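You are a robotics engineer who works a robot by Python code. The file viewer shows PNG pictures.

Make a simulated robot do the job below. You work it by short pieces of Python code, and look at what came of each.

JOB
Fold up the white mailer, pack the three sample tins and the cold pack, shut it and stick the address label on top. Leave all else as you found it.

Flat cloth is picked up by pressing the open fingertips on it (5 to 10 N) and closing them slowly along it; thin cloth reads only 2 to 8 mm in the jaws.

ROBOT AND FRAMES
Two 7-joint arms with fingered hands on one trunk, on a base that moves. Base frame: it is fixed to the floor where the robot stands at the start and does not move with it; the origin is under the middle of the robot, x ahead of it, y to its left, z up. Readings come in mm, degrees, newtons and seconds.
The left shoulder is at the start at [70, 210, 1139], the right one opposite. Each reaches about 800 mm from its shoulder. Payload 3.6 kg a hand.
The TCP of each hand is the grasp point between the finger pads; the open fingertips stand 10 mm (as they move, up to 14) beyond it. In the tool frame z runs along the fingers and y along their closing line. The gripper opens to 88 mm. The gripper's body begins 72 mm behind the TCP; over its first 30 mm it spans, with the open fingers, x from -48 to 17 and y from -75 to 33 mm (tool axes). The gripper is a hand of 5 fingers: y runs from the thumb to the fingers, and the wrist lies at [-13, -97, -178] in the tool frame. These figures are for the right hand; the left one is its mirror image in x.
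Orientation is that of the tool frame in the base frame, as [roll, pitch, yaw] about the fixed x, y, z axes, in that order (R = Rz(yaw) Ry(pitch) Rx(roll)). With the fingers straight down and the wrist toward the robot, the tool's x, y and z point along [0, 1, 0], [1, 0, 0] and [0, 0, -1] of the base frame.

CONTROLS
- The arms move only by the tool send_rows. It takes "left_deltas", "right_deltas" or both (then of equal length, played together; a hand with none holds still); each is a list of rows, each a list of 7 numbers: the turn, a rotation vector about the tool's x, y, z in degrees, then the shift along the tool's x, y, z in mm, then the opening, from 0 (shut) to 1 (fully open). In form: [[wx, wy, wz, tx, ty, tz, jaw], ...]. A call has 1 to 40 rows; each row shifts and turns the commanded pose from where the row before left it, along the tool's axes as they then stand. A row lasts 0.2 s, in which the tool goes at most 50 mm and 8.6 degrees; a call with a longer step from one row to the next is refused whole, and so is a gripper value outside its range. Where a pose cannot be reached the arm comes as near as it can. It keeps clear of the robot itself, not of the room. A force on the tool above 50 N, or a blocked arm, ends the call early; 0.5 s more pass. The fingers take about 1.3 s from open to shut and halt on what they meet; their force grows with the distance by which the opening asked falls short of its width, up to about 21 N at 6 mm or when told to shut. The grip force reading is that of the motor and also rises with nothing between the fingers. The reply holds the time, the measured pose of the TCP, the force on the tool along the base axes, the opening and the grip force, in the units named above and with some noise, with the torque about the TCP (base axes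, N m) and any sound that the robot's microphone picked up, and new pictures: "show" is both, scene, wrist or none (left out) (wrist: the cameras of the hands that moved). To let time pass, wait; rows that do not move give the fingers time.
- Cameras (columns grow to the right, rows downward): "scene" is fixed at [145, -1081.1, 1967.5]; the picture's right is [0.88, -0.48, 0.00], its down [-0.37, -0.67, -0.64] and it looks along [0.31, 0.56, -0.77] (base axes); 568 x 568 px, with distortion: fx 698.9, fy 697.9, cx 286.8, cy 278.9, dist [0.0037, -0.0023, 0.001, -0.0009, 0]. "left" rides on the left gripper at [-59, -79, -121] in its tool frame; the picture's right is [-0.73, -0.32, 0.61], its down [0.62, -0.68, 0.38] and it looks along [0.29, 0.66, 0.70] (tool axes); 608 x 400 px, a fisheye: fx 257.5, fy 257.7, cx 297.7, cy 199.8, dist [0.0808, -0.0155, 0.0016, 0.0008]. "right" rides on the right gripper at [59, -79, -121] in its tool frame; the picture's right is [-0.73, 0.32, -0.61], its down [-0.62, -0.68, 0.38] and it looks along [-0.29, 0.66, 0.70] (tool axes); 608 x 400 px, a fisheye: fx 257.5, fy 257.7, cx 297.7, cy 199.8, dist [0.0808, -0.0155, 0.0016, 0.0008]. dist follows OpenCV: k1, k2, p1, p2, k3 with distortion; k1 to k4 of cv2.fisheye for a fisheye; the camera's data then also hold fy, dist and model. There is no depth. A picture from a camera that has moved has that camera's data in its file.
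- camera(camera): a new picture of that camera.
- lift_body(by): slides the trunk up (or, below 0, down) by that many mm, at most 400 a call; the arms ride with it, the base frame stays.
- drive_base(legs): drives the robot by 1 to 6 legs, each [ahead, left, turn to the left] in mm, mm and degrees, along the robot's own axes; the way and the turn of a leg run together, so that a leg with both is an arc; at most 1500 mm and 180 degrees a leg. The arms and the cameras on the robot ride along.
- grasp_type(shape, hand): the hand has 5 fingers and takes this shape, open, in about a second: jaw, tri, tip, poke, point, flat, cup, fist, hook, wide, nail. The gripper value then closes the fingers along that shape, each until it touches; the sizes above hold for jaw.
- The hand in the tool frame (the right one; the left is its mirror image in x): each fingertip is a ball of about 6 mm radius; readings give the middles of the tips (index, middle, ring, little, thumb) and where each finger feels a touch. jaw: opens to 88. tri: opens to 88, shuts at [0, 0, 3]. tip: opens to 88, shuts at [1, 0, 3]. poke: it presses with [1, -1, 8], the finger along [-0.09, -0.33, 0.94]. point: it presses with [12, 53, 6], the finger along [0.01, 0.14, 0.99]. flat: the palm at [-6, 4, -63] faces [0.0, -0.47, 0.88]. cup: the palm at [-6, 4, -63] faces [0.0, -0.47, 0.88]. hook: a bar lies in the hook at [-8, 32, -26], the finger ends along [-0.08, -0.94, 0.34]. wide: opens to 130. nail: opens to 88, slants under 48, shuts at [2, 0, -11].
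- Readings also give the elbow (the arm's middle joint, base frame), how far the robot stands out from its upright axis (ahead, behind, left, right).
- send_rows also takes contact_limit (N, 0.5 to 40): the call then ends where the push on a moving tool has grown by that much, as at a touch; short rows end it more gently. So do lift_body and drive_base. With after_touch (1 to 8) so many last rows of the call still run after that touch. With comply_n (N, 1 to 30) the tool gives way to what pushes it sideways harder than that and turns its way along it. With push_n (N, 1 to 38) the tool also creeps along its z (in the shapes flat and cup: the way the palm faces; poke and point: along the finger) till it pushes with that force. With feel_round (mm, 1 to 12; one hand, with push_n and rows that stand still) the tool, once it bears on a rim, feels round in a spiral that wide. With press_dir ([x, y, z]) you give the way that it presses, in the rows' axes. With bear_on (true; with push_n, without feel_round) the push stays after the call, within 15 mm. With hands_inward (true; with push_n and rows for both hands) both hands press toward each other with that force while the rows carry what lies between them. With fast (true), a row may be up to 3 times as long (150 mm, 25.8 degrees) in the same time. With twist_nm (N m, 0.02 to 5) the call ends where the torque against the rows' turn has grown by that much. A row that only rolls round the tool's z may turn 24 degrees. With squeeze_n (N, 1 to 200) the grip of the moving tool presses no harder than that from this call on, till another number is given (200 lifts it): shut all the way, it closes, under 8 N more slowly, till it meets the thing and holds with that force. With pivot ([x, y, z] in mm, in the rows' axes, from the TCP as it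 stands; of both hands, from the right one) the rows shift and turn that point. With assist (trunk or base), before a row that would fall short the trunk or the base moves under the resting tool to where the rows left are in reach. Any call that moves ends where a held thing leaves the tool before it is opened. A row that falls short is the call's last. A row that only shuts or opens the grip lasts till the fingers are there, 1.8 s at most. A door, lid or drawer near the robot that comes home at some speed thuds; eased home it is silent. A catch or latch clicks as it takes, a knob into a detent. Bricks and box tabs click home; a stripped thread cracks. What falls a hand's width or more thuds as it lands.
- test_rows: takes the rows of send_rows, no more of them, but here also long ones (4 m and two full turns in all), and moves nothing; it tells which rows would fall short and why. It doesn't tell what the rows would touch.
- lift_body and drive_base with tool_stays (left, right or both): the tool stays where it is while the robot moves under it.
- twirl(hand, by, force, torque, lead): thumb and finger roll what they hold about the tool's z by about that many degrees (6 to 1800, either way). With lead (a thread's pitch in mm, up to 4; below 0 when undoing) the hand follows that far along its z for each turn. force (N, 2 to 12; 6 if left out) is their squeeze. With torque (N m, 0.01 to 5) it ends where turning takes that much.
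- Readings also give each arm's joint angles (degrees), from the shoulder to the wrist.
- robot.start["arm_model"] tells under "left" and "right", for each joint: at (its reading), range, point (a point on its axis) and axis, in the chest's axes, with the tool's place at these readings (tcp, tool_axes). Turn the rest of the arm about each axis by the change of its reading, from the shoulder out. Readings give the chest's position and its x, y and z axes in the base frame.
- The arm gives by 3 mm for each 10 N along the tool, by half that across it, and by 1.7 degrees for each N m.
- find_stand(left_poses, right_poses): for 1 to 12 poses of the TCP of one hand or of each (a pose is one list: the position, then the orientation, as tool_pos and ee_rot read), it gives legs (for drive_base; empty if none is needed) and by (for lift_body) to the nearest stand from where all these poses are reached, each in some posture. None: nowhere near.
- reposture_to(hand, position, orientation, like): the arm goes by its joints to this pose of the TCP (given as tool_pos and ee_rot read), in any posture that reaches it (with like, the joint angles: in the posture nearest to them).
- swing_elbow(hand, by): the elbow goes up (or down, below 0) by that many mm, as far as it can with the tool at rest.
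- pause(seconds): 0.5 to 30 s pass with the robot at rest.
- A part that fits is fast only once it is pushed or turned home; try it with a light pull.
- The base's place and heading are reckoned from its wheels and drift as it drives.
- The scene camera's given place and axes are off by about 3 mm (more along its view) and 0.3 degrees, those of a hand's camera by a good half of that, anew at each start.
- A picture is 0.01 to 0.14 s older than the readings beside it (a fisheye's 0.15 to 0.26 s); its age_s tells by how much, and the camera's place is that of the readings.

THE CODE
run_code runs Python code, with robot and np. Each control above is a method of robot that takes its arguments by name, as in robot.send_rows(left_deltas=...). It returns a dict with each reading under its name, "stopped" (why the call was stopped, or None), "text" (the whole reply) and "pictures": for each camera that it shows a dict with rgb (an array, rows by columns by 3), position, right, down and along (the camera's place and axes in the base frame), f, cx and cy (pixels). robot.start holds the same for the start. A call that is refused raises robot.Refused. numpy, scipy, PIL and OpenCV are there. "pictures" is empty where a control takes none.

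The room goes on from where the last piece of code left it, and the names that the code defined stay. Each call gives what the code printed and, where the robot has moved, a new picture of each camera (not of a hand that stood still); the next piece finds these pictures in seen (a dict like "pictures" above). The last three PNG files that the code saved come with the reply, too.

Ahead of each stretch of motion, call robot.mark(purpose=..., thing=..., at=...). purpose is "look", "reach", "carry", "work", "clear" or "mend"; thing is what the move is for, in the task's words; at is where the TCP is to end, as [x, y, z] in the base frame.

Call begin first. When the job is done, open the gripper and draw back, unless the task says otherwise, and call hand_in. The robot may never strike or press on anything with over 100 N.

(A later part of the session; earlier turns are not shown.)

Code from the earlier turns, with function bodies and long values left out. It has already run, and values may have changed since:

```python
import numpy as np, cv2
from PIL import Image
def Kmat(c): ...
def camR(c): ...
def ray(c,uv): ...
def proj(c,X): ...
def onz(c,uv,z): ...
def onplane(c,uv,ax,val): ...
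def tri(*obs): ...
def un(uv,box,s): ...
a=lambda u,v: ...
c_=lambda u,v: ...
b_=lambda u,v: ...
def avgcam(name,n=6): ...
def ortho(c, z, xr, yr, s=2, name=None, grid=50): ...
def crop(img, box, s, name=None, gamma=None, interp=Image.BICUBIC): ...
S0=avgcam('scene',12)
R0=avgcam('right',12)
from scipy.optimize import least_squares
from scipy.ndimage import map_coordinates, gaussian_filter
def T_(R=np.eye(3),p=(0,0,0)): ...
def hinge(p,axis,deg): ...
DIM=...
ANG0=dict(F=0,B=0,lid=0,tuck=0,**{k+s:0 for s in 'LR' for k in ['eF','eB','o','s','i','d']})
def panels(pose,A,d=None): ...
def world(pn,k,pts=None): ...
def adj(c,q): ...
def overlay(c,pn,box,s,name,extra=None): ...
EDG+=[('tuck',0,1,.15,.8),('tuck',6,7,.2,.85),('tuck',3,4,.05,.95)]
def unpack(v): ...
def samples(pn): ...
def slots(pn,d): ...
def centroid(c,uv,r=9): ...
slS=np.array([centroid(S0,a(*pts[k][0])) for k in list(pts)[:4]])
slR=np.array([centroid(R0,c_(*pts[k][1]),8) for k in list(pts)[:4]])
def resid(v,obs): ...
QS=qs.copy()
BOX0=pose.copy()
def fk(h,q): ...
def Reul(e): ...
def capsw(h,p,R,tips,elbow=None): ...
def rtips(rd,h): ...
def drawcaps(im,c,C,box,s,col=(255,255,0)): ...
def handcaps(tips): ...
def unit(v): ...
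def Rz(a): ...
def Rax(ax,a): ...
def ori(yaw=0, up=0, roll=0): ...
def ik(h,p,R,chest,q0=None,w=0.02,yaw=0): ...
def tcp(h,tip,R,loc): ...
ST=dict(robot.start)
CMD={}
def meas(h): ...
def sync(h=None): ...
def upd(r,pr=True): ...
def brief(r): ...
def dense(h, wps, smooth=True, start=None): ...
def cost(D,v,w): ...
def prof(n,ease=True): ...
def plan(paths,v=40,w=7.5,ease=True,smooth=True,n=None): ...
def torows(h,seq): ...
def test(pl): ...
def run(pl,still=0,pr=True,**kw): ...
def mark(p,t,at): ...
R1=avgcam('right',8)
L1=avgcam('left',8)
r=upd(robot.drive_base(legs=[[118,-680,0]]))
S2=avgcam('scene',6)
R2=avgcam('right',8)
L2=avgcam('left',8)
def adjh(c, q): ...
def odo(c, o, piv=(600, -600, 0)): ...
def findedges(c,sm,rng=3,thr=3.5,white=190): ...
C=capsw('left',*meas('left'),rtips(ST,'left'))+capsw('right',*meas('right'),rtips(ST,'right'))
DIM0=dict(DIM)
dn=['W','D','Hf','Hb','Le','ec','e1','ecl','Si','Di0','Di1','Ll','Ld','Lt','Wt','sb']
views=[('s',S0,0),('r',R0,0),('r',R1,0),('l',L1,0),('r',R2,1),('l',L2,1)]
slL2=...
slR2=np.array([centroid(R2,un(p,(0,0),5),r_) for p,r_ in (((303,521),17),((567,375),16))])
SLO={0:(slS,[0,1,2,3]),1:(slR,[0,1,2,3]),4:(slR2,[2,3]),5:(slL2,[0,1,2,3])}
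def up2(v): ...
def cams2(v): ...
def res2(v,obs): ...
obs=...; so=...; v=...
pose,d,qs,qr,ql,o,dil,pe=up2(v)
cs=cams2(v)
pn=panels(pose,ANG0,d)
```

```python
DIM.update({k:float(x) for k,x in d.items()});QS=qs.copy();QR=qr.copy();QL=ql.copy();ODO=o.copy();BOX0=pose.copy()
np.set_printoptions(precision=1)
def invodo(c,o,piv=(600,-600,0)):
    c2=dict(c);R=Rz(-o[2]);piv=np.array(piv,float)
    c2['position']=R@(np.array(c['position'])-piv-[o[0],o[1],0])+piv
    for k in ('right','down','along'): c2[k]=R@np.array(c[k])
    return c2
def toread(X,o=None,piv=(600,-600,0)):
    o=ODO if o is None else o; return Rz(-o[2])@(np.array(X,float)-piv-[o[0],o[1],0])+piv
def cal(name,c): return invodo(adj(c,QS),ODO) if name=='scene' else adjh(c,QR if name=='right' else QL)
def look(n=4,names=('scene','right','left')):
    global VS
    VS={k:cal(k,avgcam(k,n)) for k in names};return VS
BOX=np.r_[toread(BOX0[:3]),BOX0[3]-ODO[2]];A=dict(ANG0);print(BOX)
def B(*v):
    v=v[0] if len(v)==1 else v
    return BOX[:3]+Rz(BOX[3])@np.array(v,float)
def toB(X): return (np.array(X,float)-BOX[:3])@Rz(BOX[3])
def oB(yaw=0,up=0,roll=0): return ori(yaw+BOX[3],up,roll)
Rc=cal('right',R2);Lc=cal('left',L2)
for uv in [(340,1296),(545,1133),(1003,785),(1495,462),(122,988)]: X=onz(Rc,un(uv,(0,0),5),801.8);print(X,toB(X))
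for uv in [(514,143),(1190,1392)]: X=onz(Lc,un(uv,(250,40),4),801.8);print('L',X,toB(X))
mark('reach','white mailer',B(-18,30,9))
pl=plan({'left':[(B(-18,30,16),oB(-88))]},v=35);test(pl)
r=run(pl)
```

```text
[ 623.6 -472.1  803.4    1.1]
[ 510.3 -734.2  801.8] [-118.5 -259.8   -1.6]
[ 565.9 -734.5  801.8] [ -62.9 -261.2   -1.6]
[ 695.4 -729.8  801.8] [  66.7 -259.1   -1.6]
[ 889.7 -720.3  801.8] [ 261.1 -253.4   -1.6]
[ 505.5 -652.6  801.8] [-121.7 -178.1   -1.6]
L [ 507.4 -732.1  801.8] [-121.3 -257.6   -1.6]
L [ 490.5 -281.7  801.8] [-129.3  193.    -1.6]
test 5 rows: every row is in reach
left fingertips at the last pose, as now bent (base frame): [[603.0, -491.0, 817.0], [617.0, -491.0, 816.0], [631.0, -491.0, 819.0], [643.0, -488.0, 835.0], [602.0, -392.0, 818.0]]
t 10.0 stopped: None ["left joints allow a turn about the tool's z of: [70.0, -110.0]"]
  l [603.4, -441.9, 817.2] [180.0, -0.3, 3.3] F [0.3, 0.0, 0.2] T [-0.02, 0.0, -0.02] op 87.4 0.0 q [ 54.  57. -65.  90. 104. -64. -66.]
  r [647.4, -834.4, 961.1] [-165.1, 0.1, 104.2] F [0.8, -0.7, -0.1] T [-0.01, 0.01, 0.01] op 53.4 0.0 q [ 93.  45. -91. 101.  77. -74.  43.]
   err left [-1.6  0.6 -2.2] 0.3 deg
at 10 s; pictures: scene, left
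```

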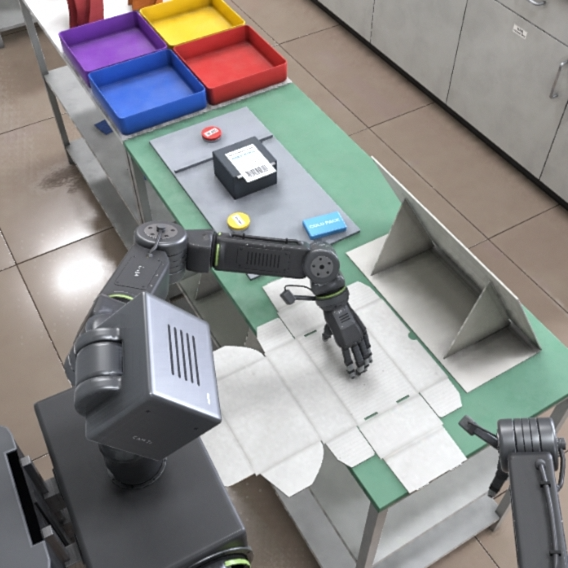

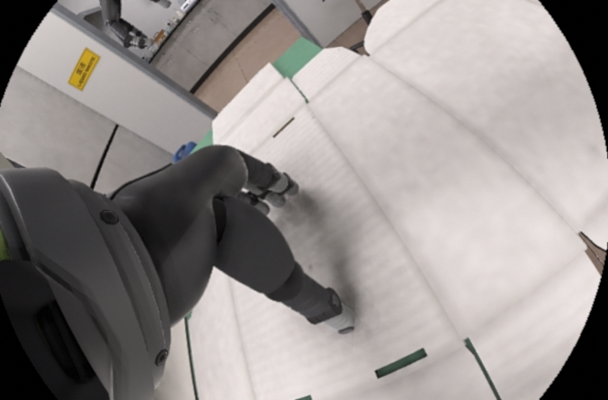

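```python
mark('work','white mailer',B(-30,30-165,9))
sync('left');p,R=CMD['left']
r=run({'left':[(p,R,1.0)]*5},push_n=8)
print(r['text'][-400:])
```

```text
t 11.6 stopped: None ['left_mean force: [-0.3, 0.92, 3.82]', 'left_touch: [-, [6.6, 52.3, 9.0], -, -, -]', 'right_mean force: [0.07, 0.27, -0.01]', "left joints allow a turn about the tool's z of: [70.0, -110.0]"]
  l [602.5, -443.2, 811.5] [179.2, -0.4, 3.2] F [-0.4, 1.9, 6.8] T [-0.34, -0.07, 0.05] op 87.5 0.1 q [ 53.  57. -65.  90. 105. -64. -67.]
  r [647.2, -834.3, 961.1] [-165.1, 0.1, 104.2] F [0.0, 0.4, 0.1] T [0.0, 0.01, -0.01] op 53.4 0.1 q [ 93.  44. -91. 101.  77. -74.  43.]
, 44.5, -90.7, 101.0, 77.2, -74.5, 43.2]
right_elbow: [413.6, -1080.2, 1151.8]
left joints allow a turn about the tool's z of: [70.0, -110.0]
trunk travel left (down, up): [-676.0, 264.0]
robot x, y, heading: [107.6, -671.3, -0.6]
stands out: [605.0, 267.0, 526.0, 469.0]
chest position: [112.8, -670.4, 1138.8]
chest axes: [[0.9999, -0.016, -0.0022], [0.016, 0.9999, -0.0004], [0.0022, 0.0003, 1.0]]
at 12 s; pictures: scene, left
```

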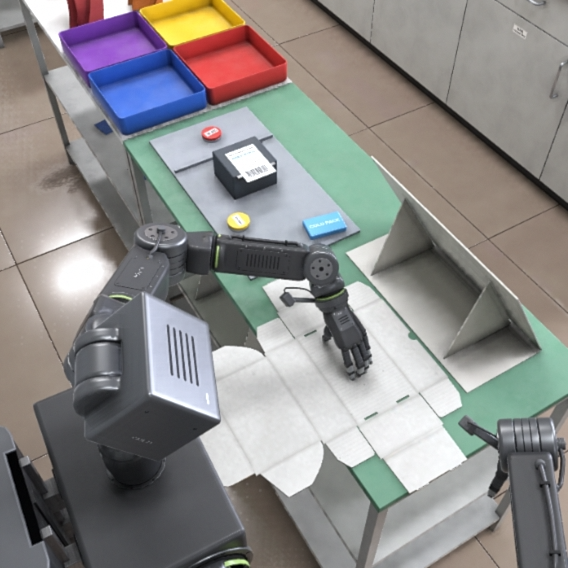

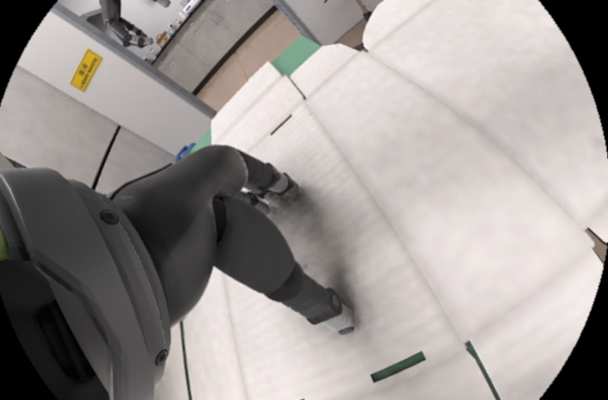

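```python
p=meas('left')[0];CMD['left']=(p,oB(-88));Rh=oB(-88,1.0)
dlt=Rz(BOX[3])@np.array([-12,-165,0.])
seq=[(p,Rh,1.0)]*2+[(p+dlt*f,Rh,1.0) for f in prof(12)[0]]
r=run({'left':seq},push_n=8,still=1)
```

```text
t 15.3 stopped: None ['left_touch: [-, [8.4, 51.1, 9.9], -, -, [-0.2, -51.3, 5.7]]', "left joints allow a turn about the tool's z of: [90.0, -80.0]"]
  l [595.6, -607.9, 811.0] [178.4, -0.2, 3.3] F [0.7, 3.1, 8.9] T [-0.21, -0.07, 0.09] op 86.5 0.0 q [ 55.  40. -70.  96.  88. -58. -42.]
  r [647.2, -834.4, 961.2] [-165.1, 0.1, 104.2] F [-0.2, 0.6, -0.1] T [-0.01, -0.01, -0.02] op 53.5 0.0 q [ 93.  44. -91. 101.  77. -74.  43.]
at 15 s; pictures: scene, left
```

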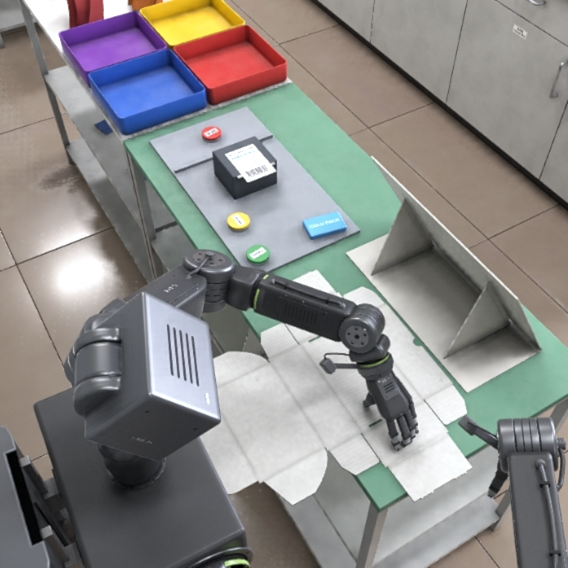

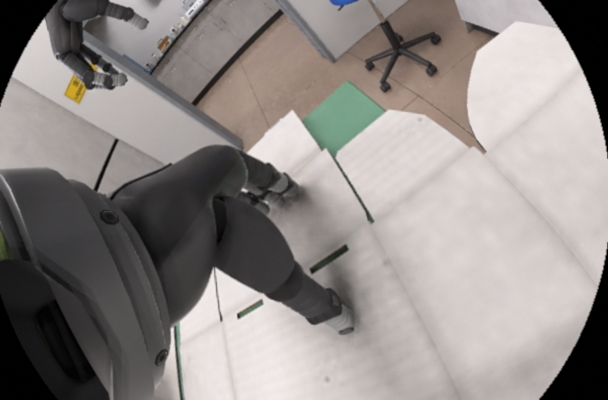

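```python
look(6)
def fitpose(views,EDGS=None,free=(),iters=4,rng=(8,4,3,2),prior=(20,20,0.3,5),pr=True):
    # fit box x,y,z,yaw and chosen hinge angles to white edges
    global EDG
    old=EDG
    if EDGS is not None: EDG=EDGS
    v=np.zeros(4+len(free))
    def mk(v):
        a2=dict(A);a2.update({k:A[k]+x for k,x in zip(free,v[4:])});return np.r_[BOX[:4]+v[:4]],a2
    for it in range(iters):
        sm=samples(panels(*mk(v)));obs=[findedges(c,sm,rng=rng[it]) for c in views]
        def f(v):
            sm=samples(panels(*mk(v)));r=[]
            for c,(idx,uv,n) in zip(views,obs):
                if len(idx): r+=list(((proj(c,sm[idx,0])-uv)*n).sum(1)/0.5)
            return np.r_[r,v[:4]/prior,v[4:]/10]
        so=least_squares(f,v,loss='cauchy' if it>0 else 'soft_l1');v=so.x
    EDG=old;b,a2=mk(v)
    if pr: print(b,{k:round(a2[k],1) for k in free},[len(o[0]) for o in obs],round(so.cost,1))
    return b,a2
BOX[1]-=12
b,_=fitpose([VS['scene'],VS['right']]);BOX=b
pn=panels(BOX,A)
overlay(VS['right'],pn,(0,0,300,270),4,'b.png')
crop(VS['left']['rgb'],(225,150,335,230),12,'a.png');crop(VS['left']['rgb'],(295,275,375,350),12,'c.png')
```

```text
[ 623.6 -488.3  803.2    0.8] {} [133, 50] 35.6
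at 15 s; pictures: b.png, a.png, c.png
```

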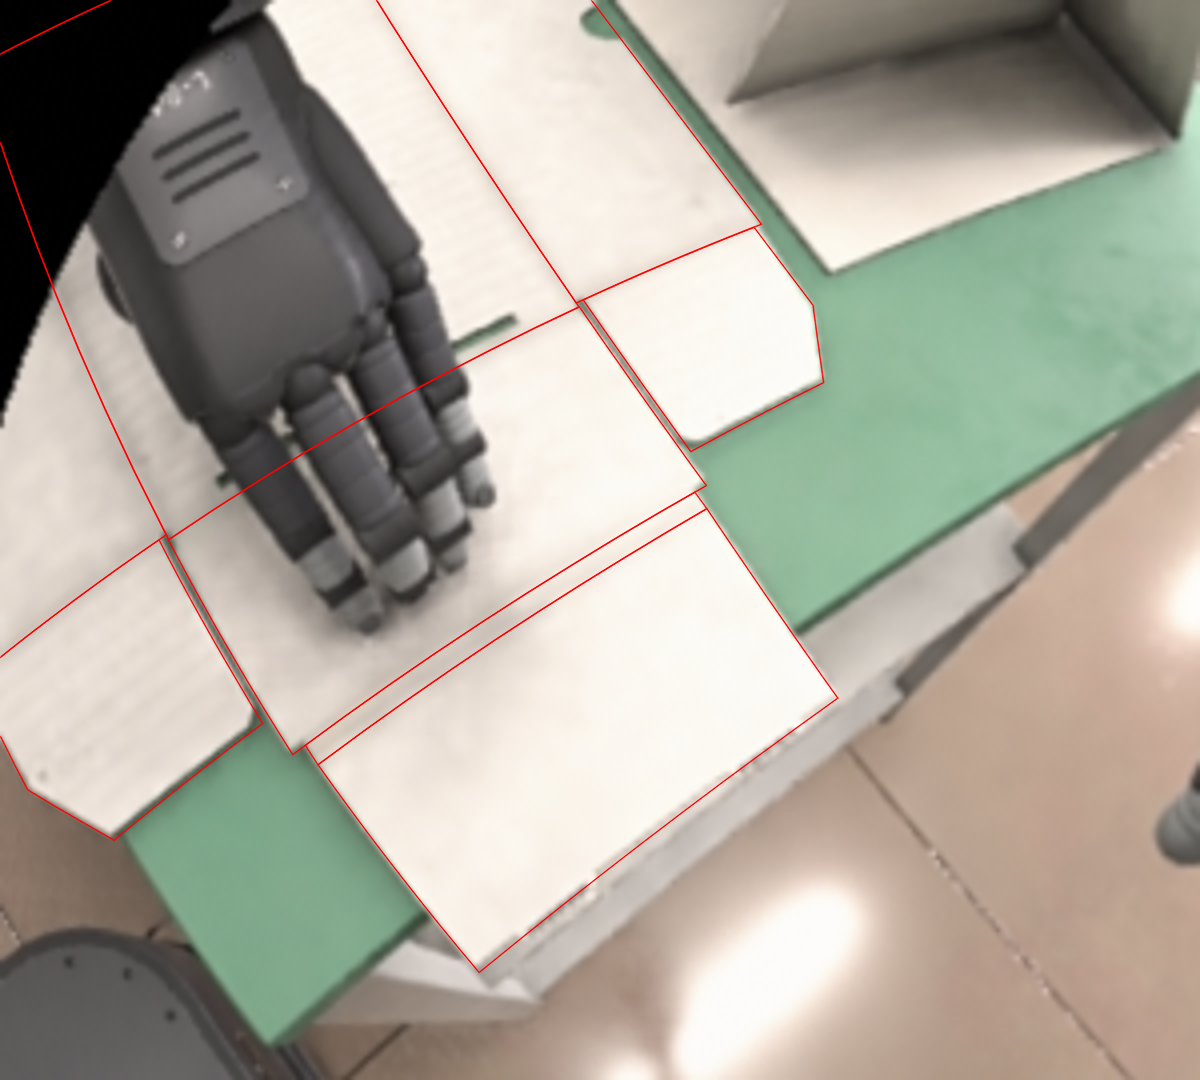

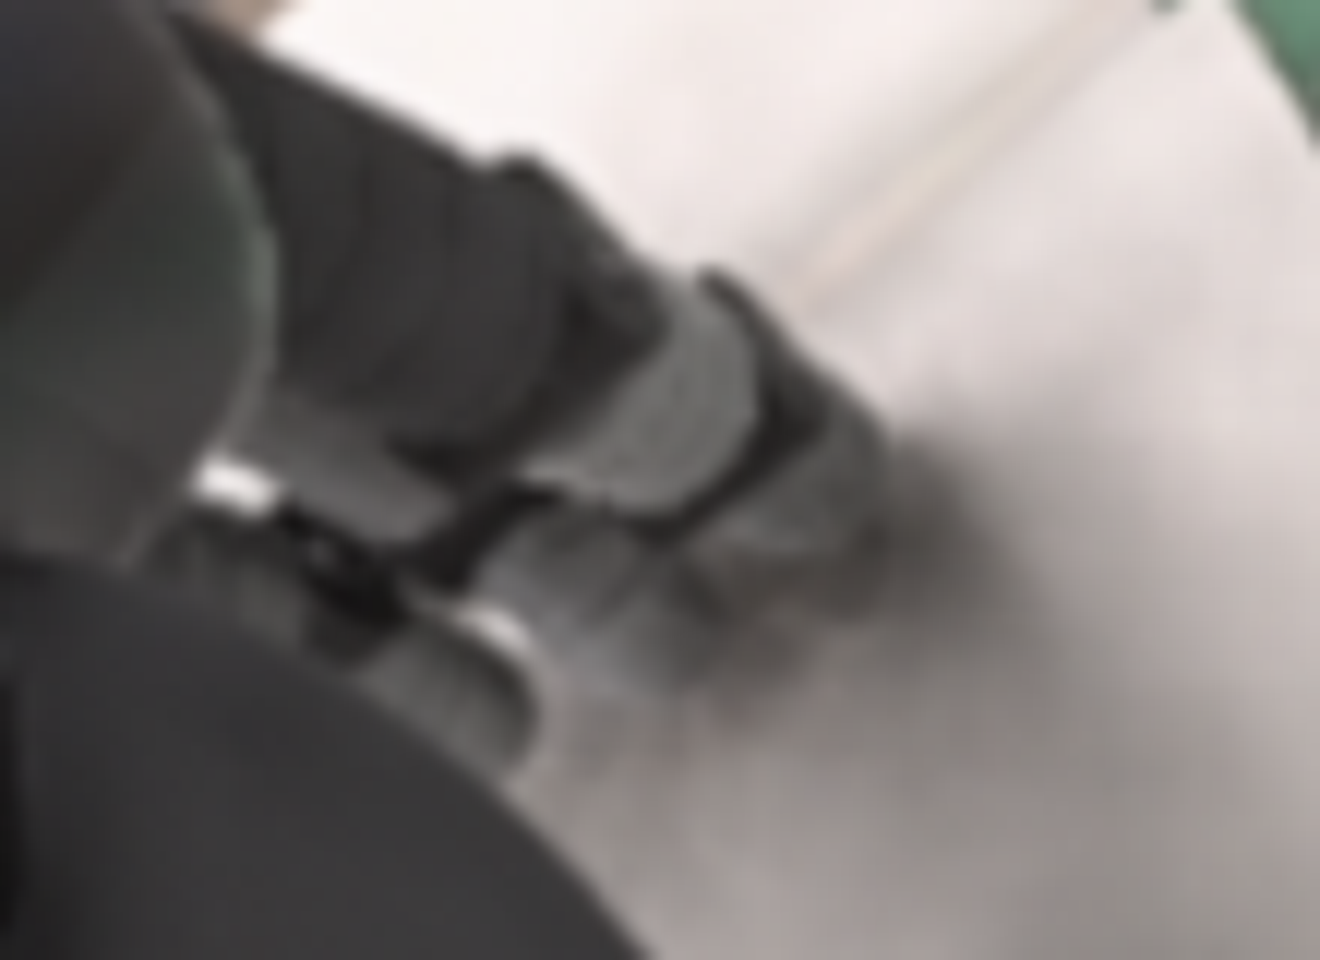

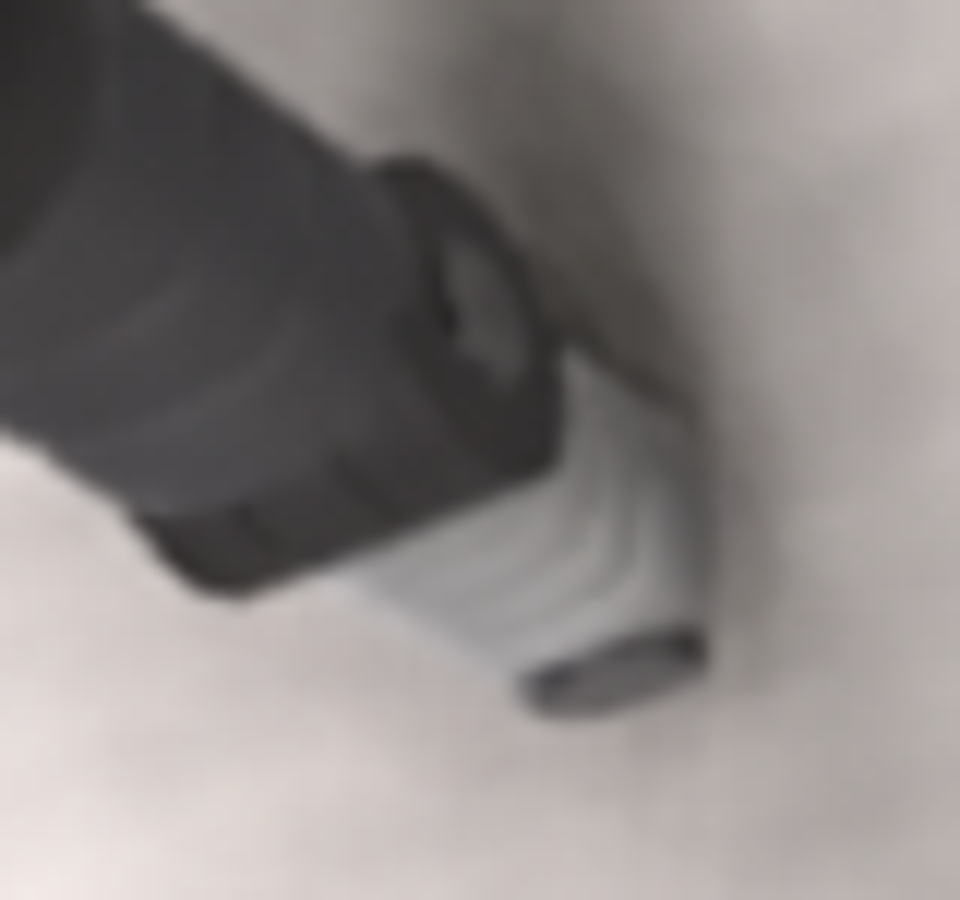

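```python
TABC=np.array([508.,-733.8]);TABYAW=2.0
def tab(X): # table frame: a from near edge, b from right edge
    X=np.array(X,float);return Rz(-TABYAW)[:2,:2]@(X[:2]-TABC)
print('pinch in table frame',tab(B(-40,-257,0)),'edge',tab(B(-40,-265.6,0)))
Rp=oB(65,84);Pp=B(-40,-257,-0.8)-Rp@np.array([0,0,3.])
CMD['left']=(meas('left')[0],Rh)
pre=Pp-Rp[:,2]*45
pl=plan({'right':[(pre+[0,-45,70],oB(45,45),0.45),(pre,Rp,0.45),(Pp,Rp,0.45)],'left':[(CMD['left'][0]+[0,0,25],Rh)]},v=40,w=8)
r=test(pl)
def CH(): return np.array(ST['chest position'])
def CY(): a_=np.array(ST['chest axes'])[0];return np.degrees(np.arctan2(a_[1],a_[0]))
q=ST['right_joint angles']
for p,R,j in pl['right']:
    q,e,mg,el=ik('right',p,R,CH(),q,yaw=CY());print(np.round(p),np.round(q),round(e,1),round(mg),np.round(el))
```

```text
pinch in table frame [ 78.9 -14.9] edge [ 78.7 -23.5]
test 17 rows: every row is in reach
left fingertips at the last pose, as now bent (base frame): [[593.0, -657.0, 831.0], [607.0, -656.0, 830.0], [621.0, -656.0, 833.0], [633.0, -653.0, 849.0], [592.0, -558.0, 830.0]]
right fingertips at the last pose, as now bent (base frame): [[584.0, -739.0, 834.0], [597.0, -745.0, 834.0], [608.0, -753.0, 835.0], [616.0, -767.0, 837.0], [586.0, -747.0, 769.0]]
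[ 642. -835.  958.] [ 107.   45. -109.  104.   83.  -62.   46.] 0.0 19 [  404. -1083.  1197.]
[ 631. -835.  952.] [ 103.   50. -106.  111.   75.  -59.   47.] 0.0 22 [  389. -1103.  1179.]
[ 617. -835.  943.] [ 94.  57. -99. 118.  66. -55.  48.] 0.0 26 [  365. -1126.  1149.]
[ 605. -835.  934.] [ 83.  63. -90. 124.  56. -50.  47.] 0.0 20 [  339. -1144.  1118.]
[ 593. -835.  924.] [ 70.  67. -81. 128.  48. -43.  46.] 0.0 16 [  311. -1156.  1094.]
[ 584. -835.  914.] [ 58.  71. -74. 129.  39. -33.  46.] 0.0 15 [  285. -1164.  1079.]
[ 576. -835.  904.] [ 46.  73. -68. 129.  27. -22.  49.] 0.0 15 [  263. -1169.  1067.]
[ 571. -835.  893.] [ 29.  73. -55. 127.  14. -11.  52.] 0.0 17 [  243. -1168.  1047.]
[ 568. -834.  882.] [ 12.  69. -42. 123.  10.  -1.  48.] 0.0 21 [  223. -1161.  1017.]
[ 568. -834.  870.] [  7.  64. -38. 116.   9.  12.  43.] 0.0 28 [  214. -1151.   993.]
[ 568. -829.  855.] [  6.  59. -39. 108.   8.  24.  41.] 0.0 36 [  215. -1137.   970.]
[ 568. -821.  839.] [  7.  54. -41.  99.   7.  37.  40.] 0.0 44 [  222. -1118.   946.]
[ 568. -811.  825.] [  9.  47. -42.  89.   4.  49.  40.] 0.0 32 [  233. -1093.   921.]
[ 568. -800.  813.] [ 12.  40. -42.  78.   1.  62.  41.] 0.0 19 [  247. -1063.   899.]
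[ 568. -787.  807.] [ 15.  33. -44.  68.   0.  73.  41.] 0.0 8 [  266. -1034.   886.]
[ 579. -761.  803.] [ 18.  29. -46.  65.  -0.  72.  40.] 0.0 9 [  280. -1016.   881.]
[ 586. -749.  803.] [ 19.  28. -47.  64.   0.  71.  39.] 0.0 10 [  287. -1008.   880.]
at 15 s; pictures: scene
```

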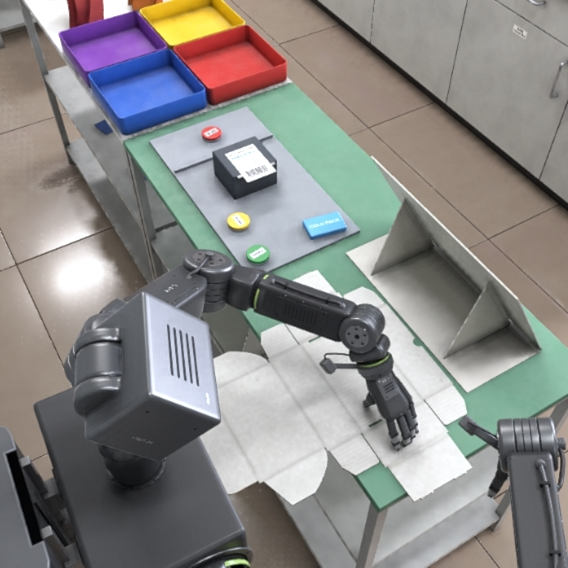

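```python
for yw,up_ in ((65,84),(50,82),(40,82)):
    Rp=oB(yw,up_);Pp=B(-40,-256,-0.8)-Rp@np.array([0,0,3.])
    q=[19,28,-47,64,0,71,39]
    for dp in ([0,0,0],[-9,-75,0],[-9,-150,0],[-30,-190,0]):
        q,e,mg,el=ik('right',Pp+dp,Rp,CH(),q,yaw=CY());print(yw,np.round(q),round(e,1),round(mg),np.round(el))
```

```text
65 [ 19.  28. -47.  64.   0.  71.  39.] 0.0 10 [  287. -1007.   880.]
65 [ 17.  34. -43.  61.   0.  79.  43.] 0.0 2 [  275. -1038.   892.]
65 [ 14.  40. -37.  60.  -0.  81.  49.] 13.7 0 [  259. -1066.   906.]
65 [  8.  44. -31.  64.  -0.  81.  50.] 22.4 0 [  232. -1086.   915.]
50 [  7.  27. -38.  77.   2.  56.  27.] 0.0 25 [  236. -1007.   863.]
50 [  4.  34. -32.  76.   2.  63.  34.] 0.0 18 [  221. -1039.   878.]
50 [  4.  38. -27.  68.   1.  72.  41.] 0.0 9 [  221. -1059.   891.]
50 [  1.  40. -22.  67.   0.  77.  43.] 0.0 4 [  206. -1072.   898.]
40 [  1.  24. -33.  82.   6.  50.  17.] 0.0 31 [ 208. -992.  853.]
40 [ -2.  31. -27.  82.   5.  56.  24.] 0.0 25 [  192. -1027.   868.]
40 [ -3.  35. -20.  76.   3.  63.  33.] 0.0 18 [  189. -1048.   880.]
40 [ -7.  37. -14.  75.   1.  68.  37.] 0.0 13 [  172. -1059.   887.]
at 15 s; pictures: none, as the robot has not moved
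```

```python
Rp=oB(40,82);Pp=B(-40,-254.5,-0.8)-Rp@np.array([0,0,3.])
pre=Pp+np.array([-18,-36,3.])
mark('mend','white mailer',Pp)
LH=CMD['left'][0].copy()
pl=plan({'right':[(pre+[0,-40,75],oB(30,40),0.45),(pre,Rp,0.45),(Pp,Rp,0.45)],'left':[(LH+[0,0,18],Rh)]},v=40,w=8)
r=test(pl)
if r.get('every row is in reach') is not None or 'every row is in reach' in r['text']:
    r=run(pl)
```

```text
test 16 rows: every row is in reach
left fingertips at the last pose, as now bent (base frame): [[593.0, -657.0, 825.0], [607.0, -656.0, 824.0], [621.0, -656.0, 827.0], [633.0, -653.0, 843.0], [592.0, -558.0, 824.0]]
right fingertips at the last pose, as now bent (base frame): [[587.0, -735.0, 833.0], [596.0, -746.0, 833.0], [603.0, -758.0, 835.0], [605.0, -774.0, 837.0], [584.0, -745.0, 769.0]]
t 19.2 stopped: None ["left joints allow a turn about the tool's z of: [80.0, -80.0]", "right joints allow a turn about the tool's z of: [20.0, -180.0]"]
  l [595.3, -608.0, 825.3] [178.9, -0.1, 3.2] F [-0.1, -0.4, 0.4] T [0.01, 0.03, -0.01] op 83.1 0.1 q [ 57.  40. -69.  97.  88. -60. -40.]
  r [584.8, -746.5, 803.2] [98.1, 0.0, 131.0] F [-0.5, -0.9, 1.2] T [-0.02, -0.02, -0.01] op 39.8 0.1 q [  30.   39.  -84.   82. -124.  -66.  167.]
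   err right [-0.2 -1.2  0.4] 0.2 deg
   err left [-0.3 -0.1 -3.7] 0.2 deg
at 19 s; pictures: scene, right, left
```

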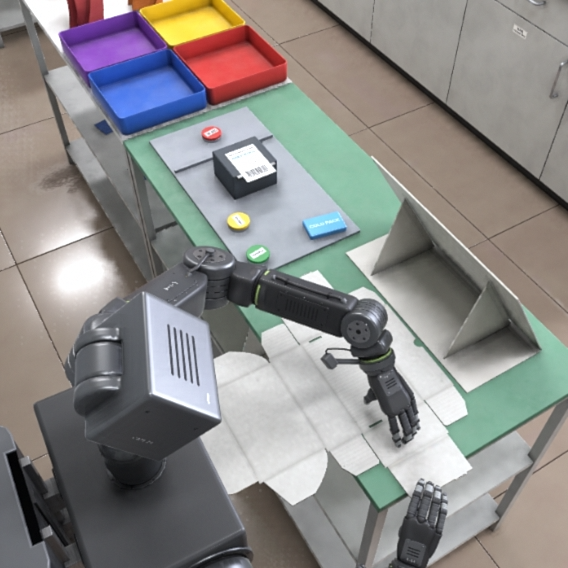

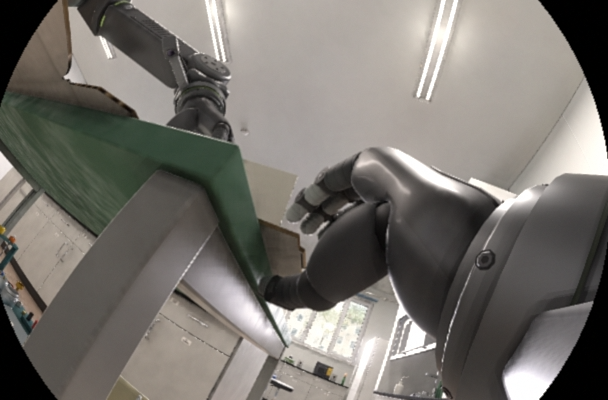

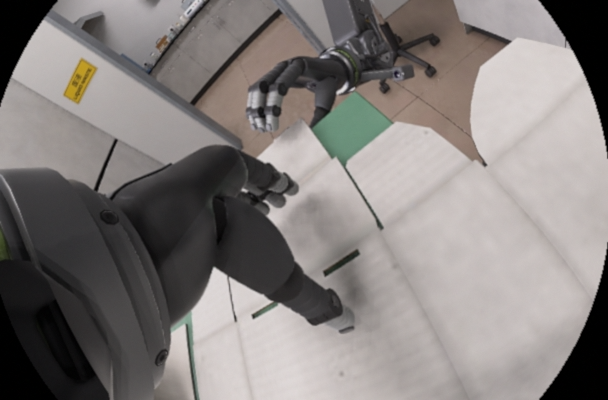

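```python
sync('left');CMD['left']=(CMD['left'][0],Rh)
print(tab(B(130,-93,0)), tab(B(-142,0,0)))
p,R=CMD['right'];dlt=np.array([-8.,-149,0])
seq=[(p+dlt*f,R,0.0) for f in prof(8)[0]]
r=test({'right':seq})
if 'every row is in reach' in r['text']:
    mark('work','white mailer',p+dlt)
    r=run({'right':[(p,R,0.0)]},squeeze_n=10)
```

```text
[252.2 145.6] [-17.9 244.2]
test 8 rows: right hand would fall short: row 6, 7 (row 6: joint 6, 7 at its end (1 is at the shoulder); short by 24.0 mm and 0.0 degrees; another posture of the arm reaches the last pose; with assist the robot looks for a place from which the rows are in reach)
right fingertips at the last pose, as now bent (base frame): [[579.0, -884.0, 828.0], [588.0, -895.0, 828.0], [595.0, -908.0, 828.0], [596.0, -924.0, 832.0], [576.0, -894.0, 776.0]]
at 19 s; pictures: scene
```

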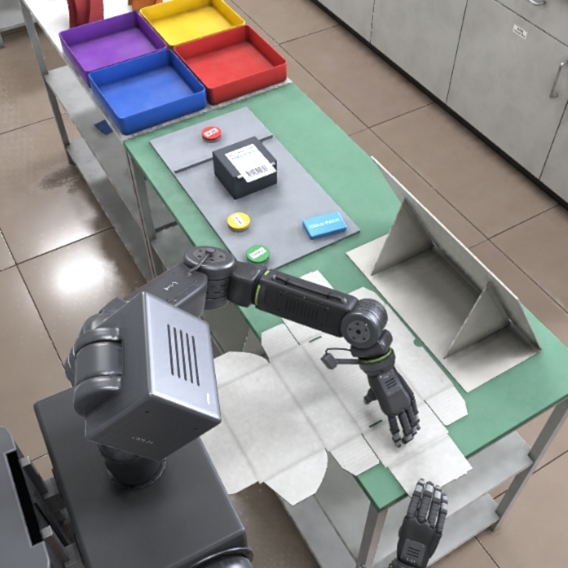

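```python
for up_,dz in ((82,0),(74,0),(68,0),(82,-60),(76,-50)):
    q=ST['right_joint angles']
    for f in (0.5,1.0):
        q,e,mg,el=ik('right',p+dlt*f,oB(40,82+(up_-82)*f),CH()+[0,0,dz],q,yaw=CY())
    print(up_,dz,np.round(q),round(e,1),round(mg),np.round(el))
for up_ in (76,72):
    seq=[(p+dlt*f,oB(40,82+(up_-82)*f),0.0) for f in prof(8)[0]];test({'right':seq})
```

```text
82 0 [  43.   55. -106.   82. -114.  -81.  172.] 16.3 0 [  305. -1118.   989.]
74 0 [  57.   55. -125.   86. -106.  -81.  172.] 6.0 0 [  331. -1121.  1021.]
68 0 [  69.   53. -140.   89. -100.  -81.  172.] 0.4 0 [  354. -1118.  1049.]
82 -60 [  56.   60. -117.   93. -110.  -81.  172.] 6.2 0 [  313. -1138.   974.]
76 -50 [  67.   59. -131.   94. -105.  -81.  172.] 1.4 0 [  331. -1136.  1005.]
test 8 rows: right hand would fall short: row 7 (row 7: joint 6, 7 at its end (1 is at the shoulder); short by 15.0 mm and 1.0 degrees; another posture of the arm reaches the last pose; with assist the robot looks for a place from which the rows are in reach)
right fingertips at the last pose, as now bent (base frame): [[581.0, -883.0, 827.0], [590.0, -893.0, 827.0], [597.0, -906.0, 827.0], [598.0, -922.0, 832.0], [574.0, -895.0, 777.0]]
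test 8 rows: right hand would fall short: row 8 (row 8: joint 6, 7 at its end (1 is at the shoulder); short by 7.0 mm and 0.0 degrees; another posture of the arm reaches the last pose; with assist the robot looks for a place from which the rows are in reach)
right fingertips at the last pose, as now bent (base frame): [[582.0, -882.0, 826.0], [591.0, -892.0, 826.0], [598.0, -905.0, 827.0], [600.0, -920.0, 832.0], [572.0, -897.0, 777.0]]
at 19 s; pictures: scene
```

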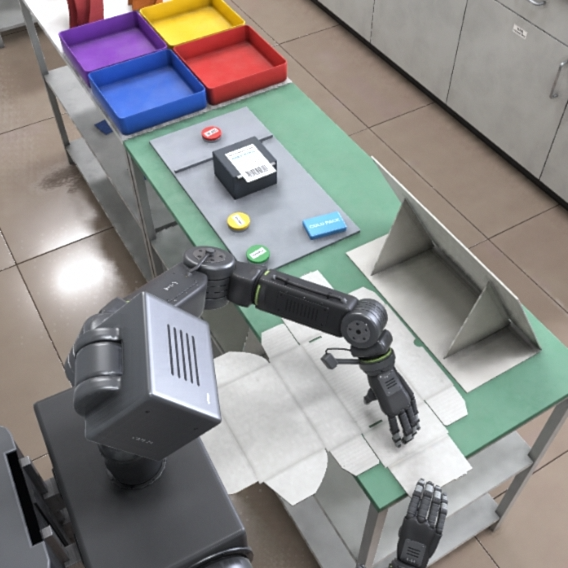

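```python
for rx,ry in ((-10,0),(-15,0),(0,10),(0,15),(-8,10),(8,10),(8,15),(0,-10),(10,0)):
    q=ST['right_joint angles']
    for f in (0.5,1.0):
        q,e,mg,el=ik('right',p+dlt*f,Rax((1,0,0),rx*f+1e-9)@Rax((0,1,0),ry*f+1e-9)@R,CH(),q,yaw=CY())
    print(rx,ry,np.round(q),round(e,1),round(mg),np.round(el))
```

```text
-10 0 [  50.   56. -114.   81. -116.  -79.  172.] 0.1 0 [  317. -1122.  1007.]
-15 0 [  42.   59.  -99.   84. -124.  -70.  172.] 0.0 0 [  293. -1133.  1003.]
0 10 [  58.   55. -126.   89. -101.  -81.  172.] 14.7 0 [  331. -1122.  1022.]
0 15 [  65.   54. -135.   93.  -95.  -81.  172.] 15.8 0 [  344. -1121.  1039.]
-8 10 [  66.   53. -137.   88. -100.  -81.  172.] 0.5 0 [  348. -1120.  1042.]
8 10 [  49.   55. -116.   90. -101.  -81.  172.] 29.0 0 [  315. -1122.  1004.]
8 15 [  56.   55. -125.   93.  -96.  -81.  172.] 30.1 0 [  327. -1123.  1020.]
0 -10 [  30.   52.  -86.   77. -127.  -81.  172.] 22.6 0 [  283. -1108.   959.]
10 0 [  34.   53.  -95.   84. -113.  -81.  172.] 33.6 0 [  289. -1113.   970.]
at 19 s; pictures: none, as the robot has not moved
```

```python
seq=[(p+dlt*f+[0,0,3*f],Rax((1,0,0),-15*f)@R,0.0) for f in prof(9)[0]]
r=test({'right':seq})
if 'every row is in reach' in r['text']:
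    mark('work','white mailer',p+dlt)
    r=run({'right':[(p,R,0.0)]},squeeze_n=10)
    print(r['right_fingertips'])
    if r['right_finger_force']>3: r=run({'right':seq})
```

```text
test 9 rows: every row is in reach
right fingertips at the last pose, as now bent (base frame): [[579.0, -878.0, 828.0], [588.0, -889.0, 830.0], [595.0, -901.0, 834.0], [596.0, -915.0, 841.0], [576.0, -900.0, 780.0]]
t 21.4 stopped: None ['left_mean force: [-0.09, -0.01, -0.14]', 'right_mean force: [-0.04, -0.1, 0.8]', 'right_touch: [[4.7, 0.1, 4.4], [-9.2, -0.2, 4.1], [-19.9, 0.1, 7.1], -, [-0.6, -4.0, 2.8]]', "right joints allow a turn about the tool's z of: [20.0, -180.0]"]
  l [595.2, -607.9, 825.2] [178.9, -0.1, 3.2] F [0.4, -0.3, -1.2] T [-0.02, 0.01, 0.0] op 83.1 0.0 q [ 57.  40. -69.  97.  88. -60. -40.]
  r [584.5, -745.4, 804.2] [98.0, 0.0, 131.1] F [-0.2, 0.5, 2.3] T [0.0, -0.05, 0.03] op 0.0 10.1 q [  30.   39.  -84.   82. -124.  -66.  167.]
   err right [-0.5 -0.1  1.4] 0.3 deg
[[4.3, 2.4, 3.7], [-8.9, 3.8, 3.3], [-23.2, 0.0, 1.2], [-36.1, -0.4, -9.9], [0.1, -7.8, 1.8]]
t 23.9 stopped: None ['right_touch: [[5.1, -0.1, 5.1], [-9.6, -2.4, 4.2], [-18.6, -3.9, 6.5], -, [0.0, -3.4, 2.0]]', "right joints allow a turn about the tool's z of: [10.0, -100.0]"]
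  l [594.9, -608.4, 825.5] [178.9, -0.1, 3.2] F [0.3, 0.3, 0.0] T [0.02, -0.04, 0.03] op 83.1 0.1 q [ 57.  40. -69.  97.  88. -60. -40.]
  r [577.7, -895.6, 806.7] [107.9, 11.3, 131.9] F [0.3, 0.9, -0.3] T [0.09, -0.01, -0.02] op 0.0 10.2 q [  39.   60.  -95.   86. -126.  -68.  173.]
   err right [ 0.7 -1.3  0.9] 0.1 deg
at 24 s; pictures: scene, right
```

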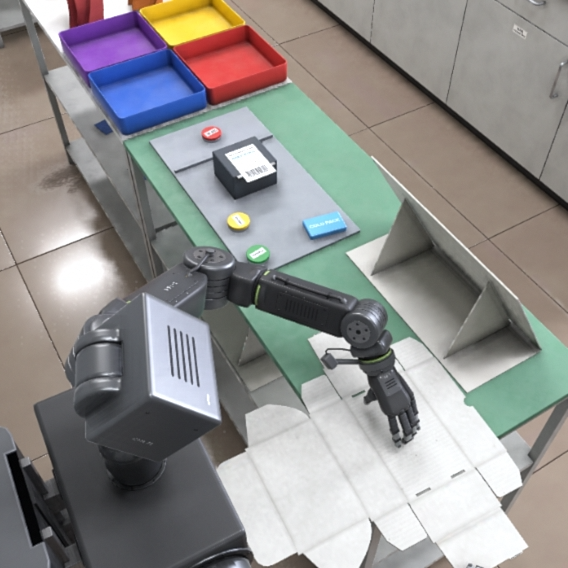

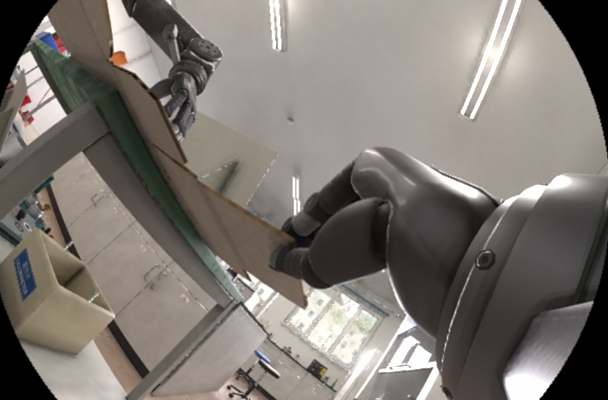

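```python
look(8)
BOX[:2]+=[-8,-149]
b,a2=fitpose([VS['scene'],VS['left']],free=('oR','iR'));BOX=b;A.update(a2)
print(tab(B(130,-93,0)), tab(B(-142,0,0)))
pn=panels(BOX,A)
overlay(VS['scene'],pn,(210,320,540,568),4,'a.png');overlay(VS['left'],pn,(200,0,608,400),3,'c.png')
im=np.array(crop(VS['right']['rgb'],(30,0,330,320),4)).astype(float);Image.fromarray(np.clip(im*1.5,0,255).astype(np.uint8)).save('b.png')
I=VS['right']['rgb'];print(I[215:225,215:225].mean((0,1)),I[100:110,135:145].mean((0,1)),I[15:25,80:90].mean((0,1)),I[215:222,160:166].mean((0,1)),I[60:80,330:380].mean((0,1)))
```

```text
[ 628.  -640.1  801.8   -1.7] {'oR': np.float64(-1.7), 'iR': np.float64(5.4)} [122, 45] 29.7
[246.9 -11.8] [-18.5  98.6]
[93.4 80.7 70.3] [94.9 82.2 70.7] [99.1 87.  76.2] [66.4 61.1 56.1] [159.6 154.  149.7]
at 24 s; pictures: a.png, c.png, b.png
```

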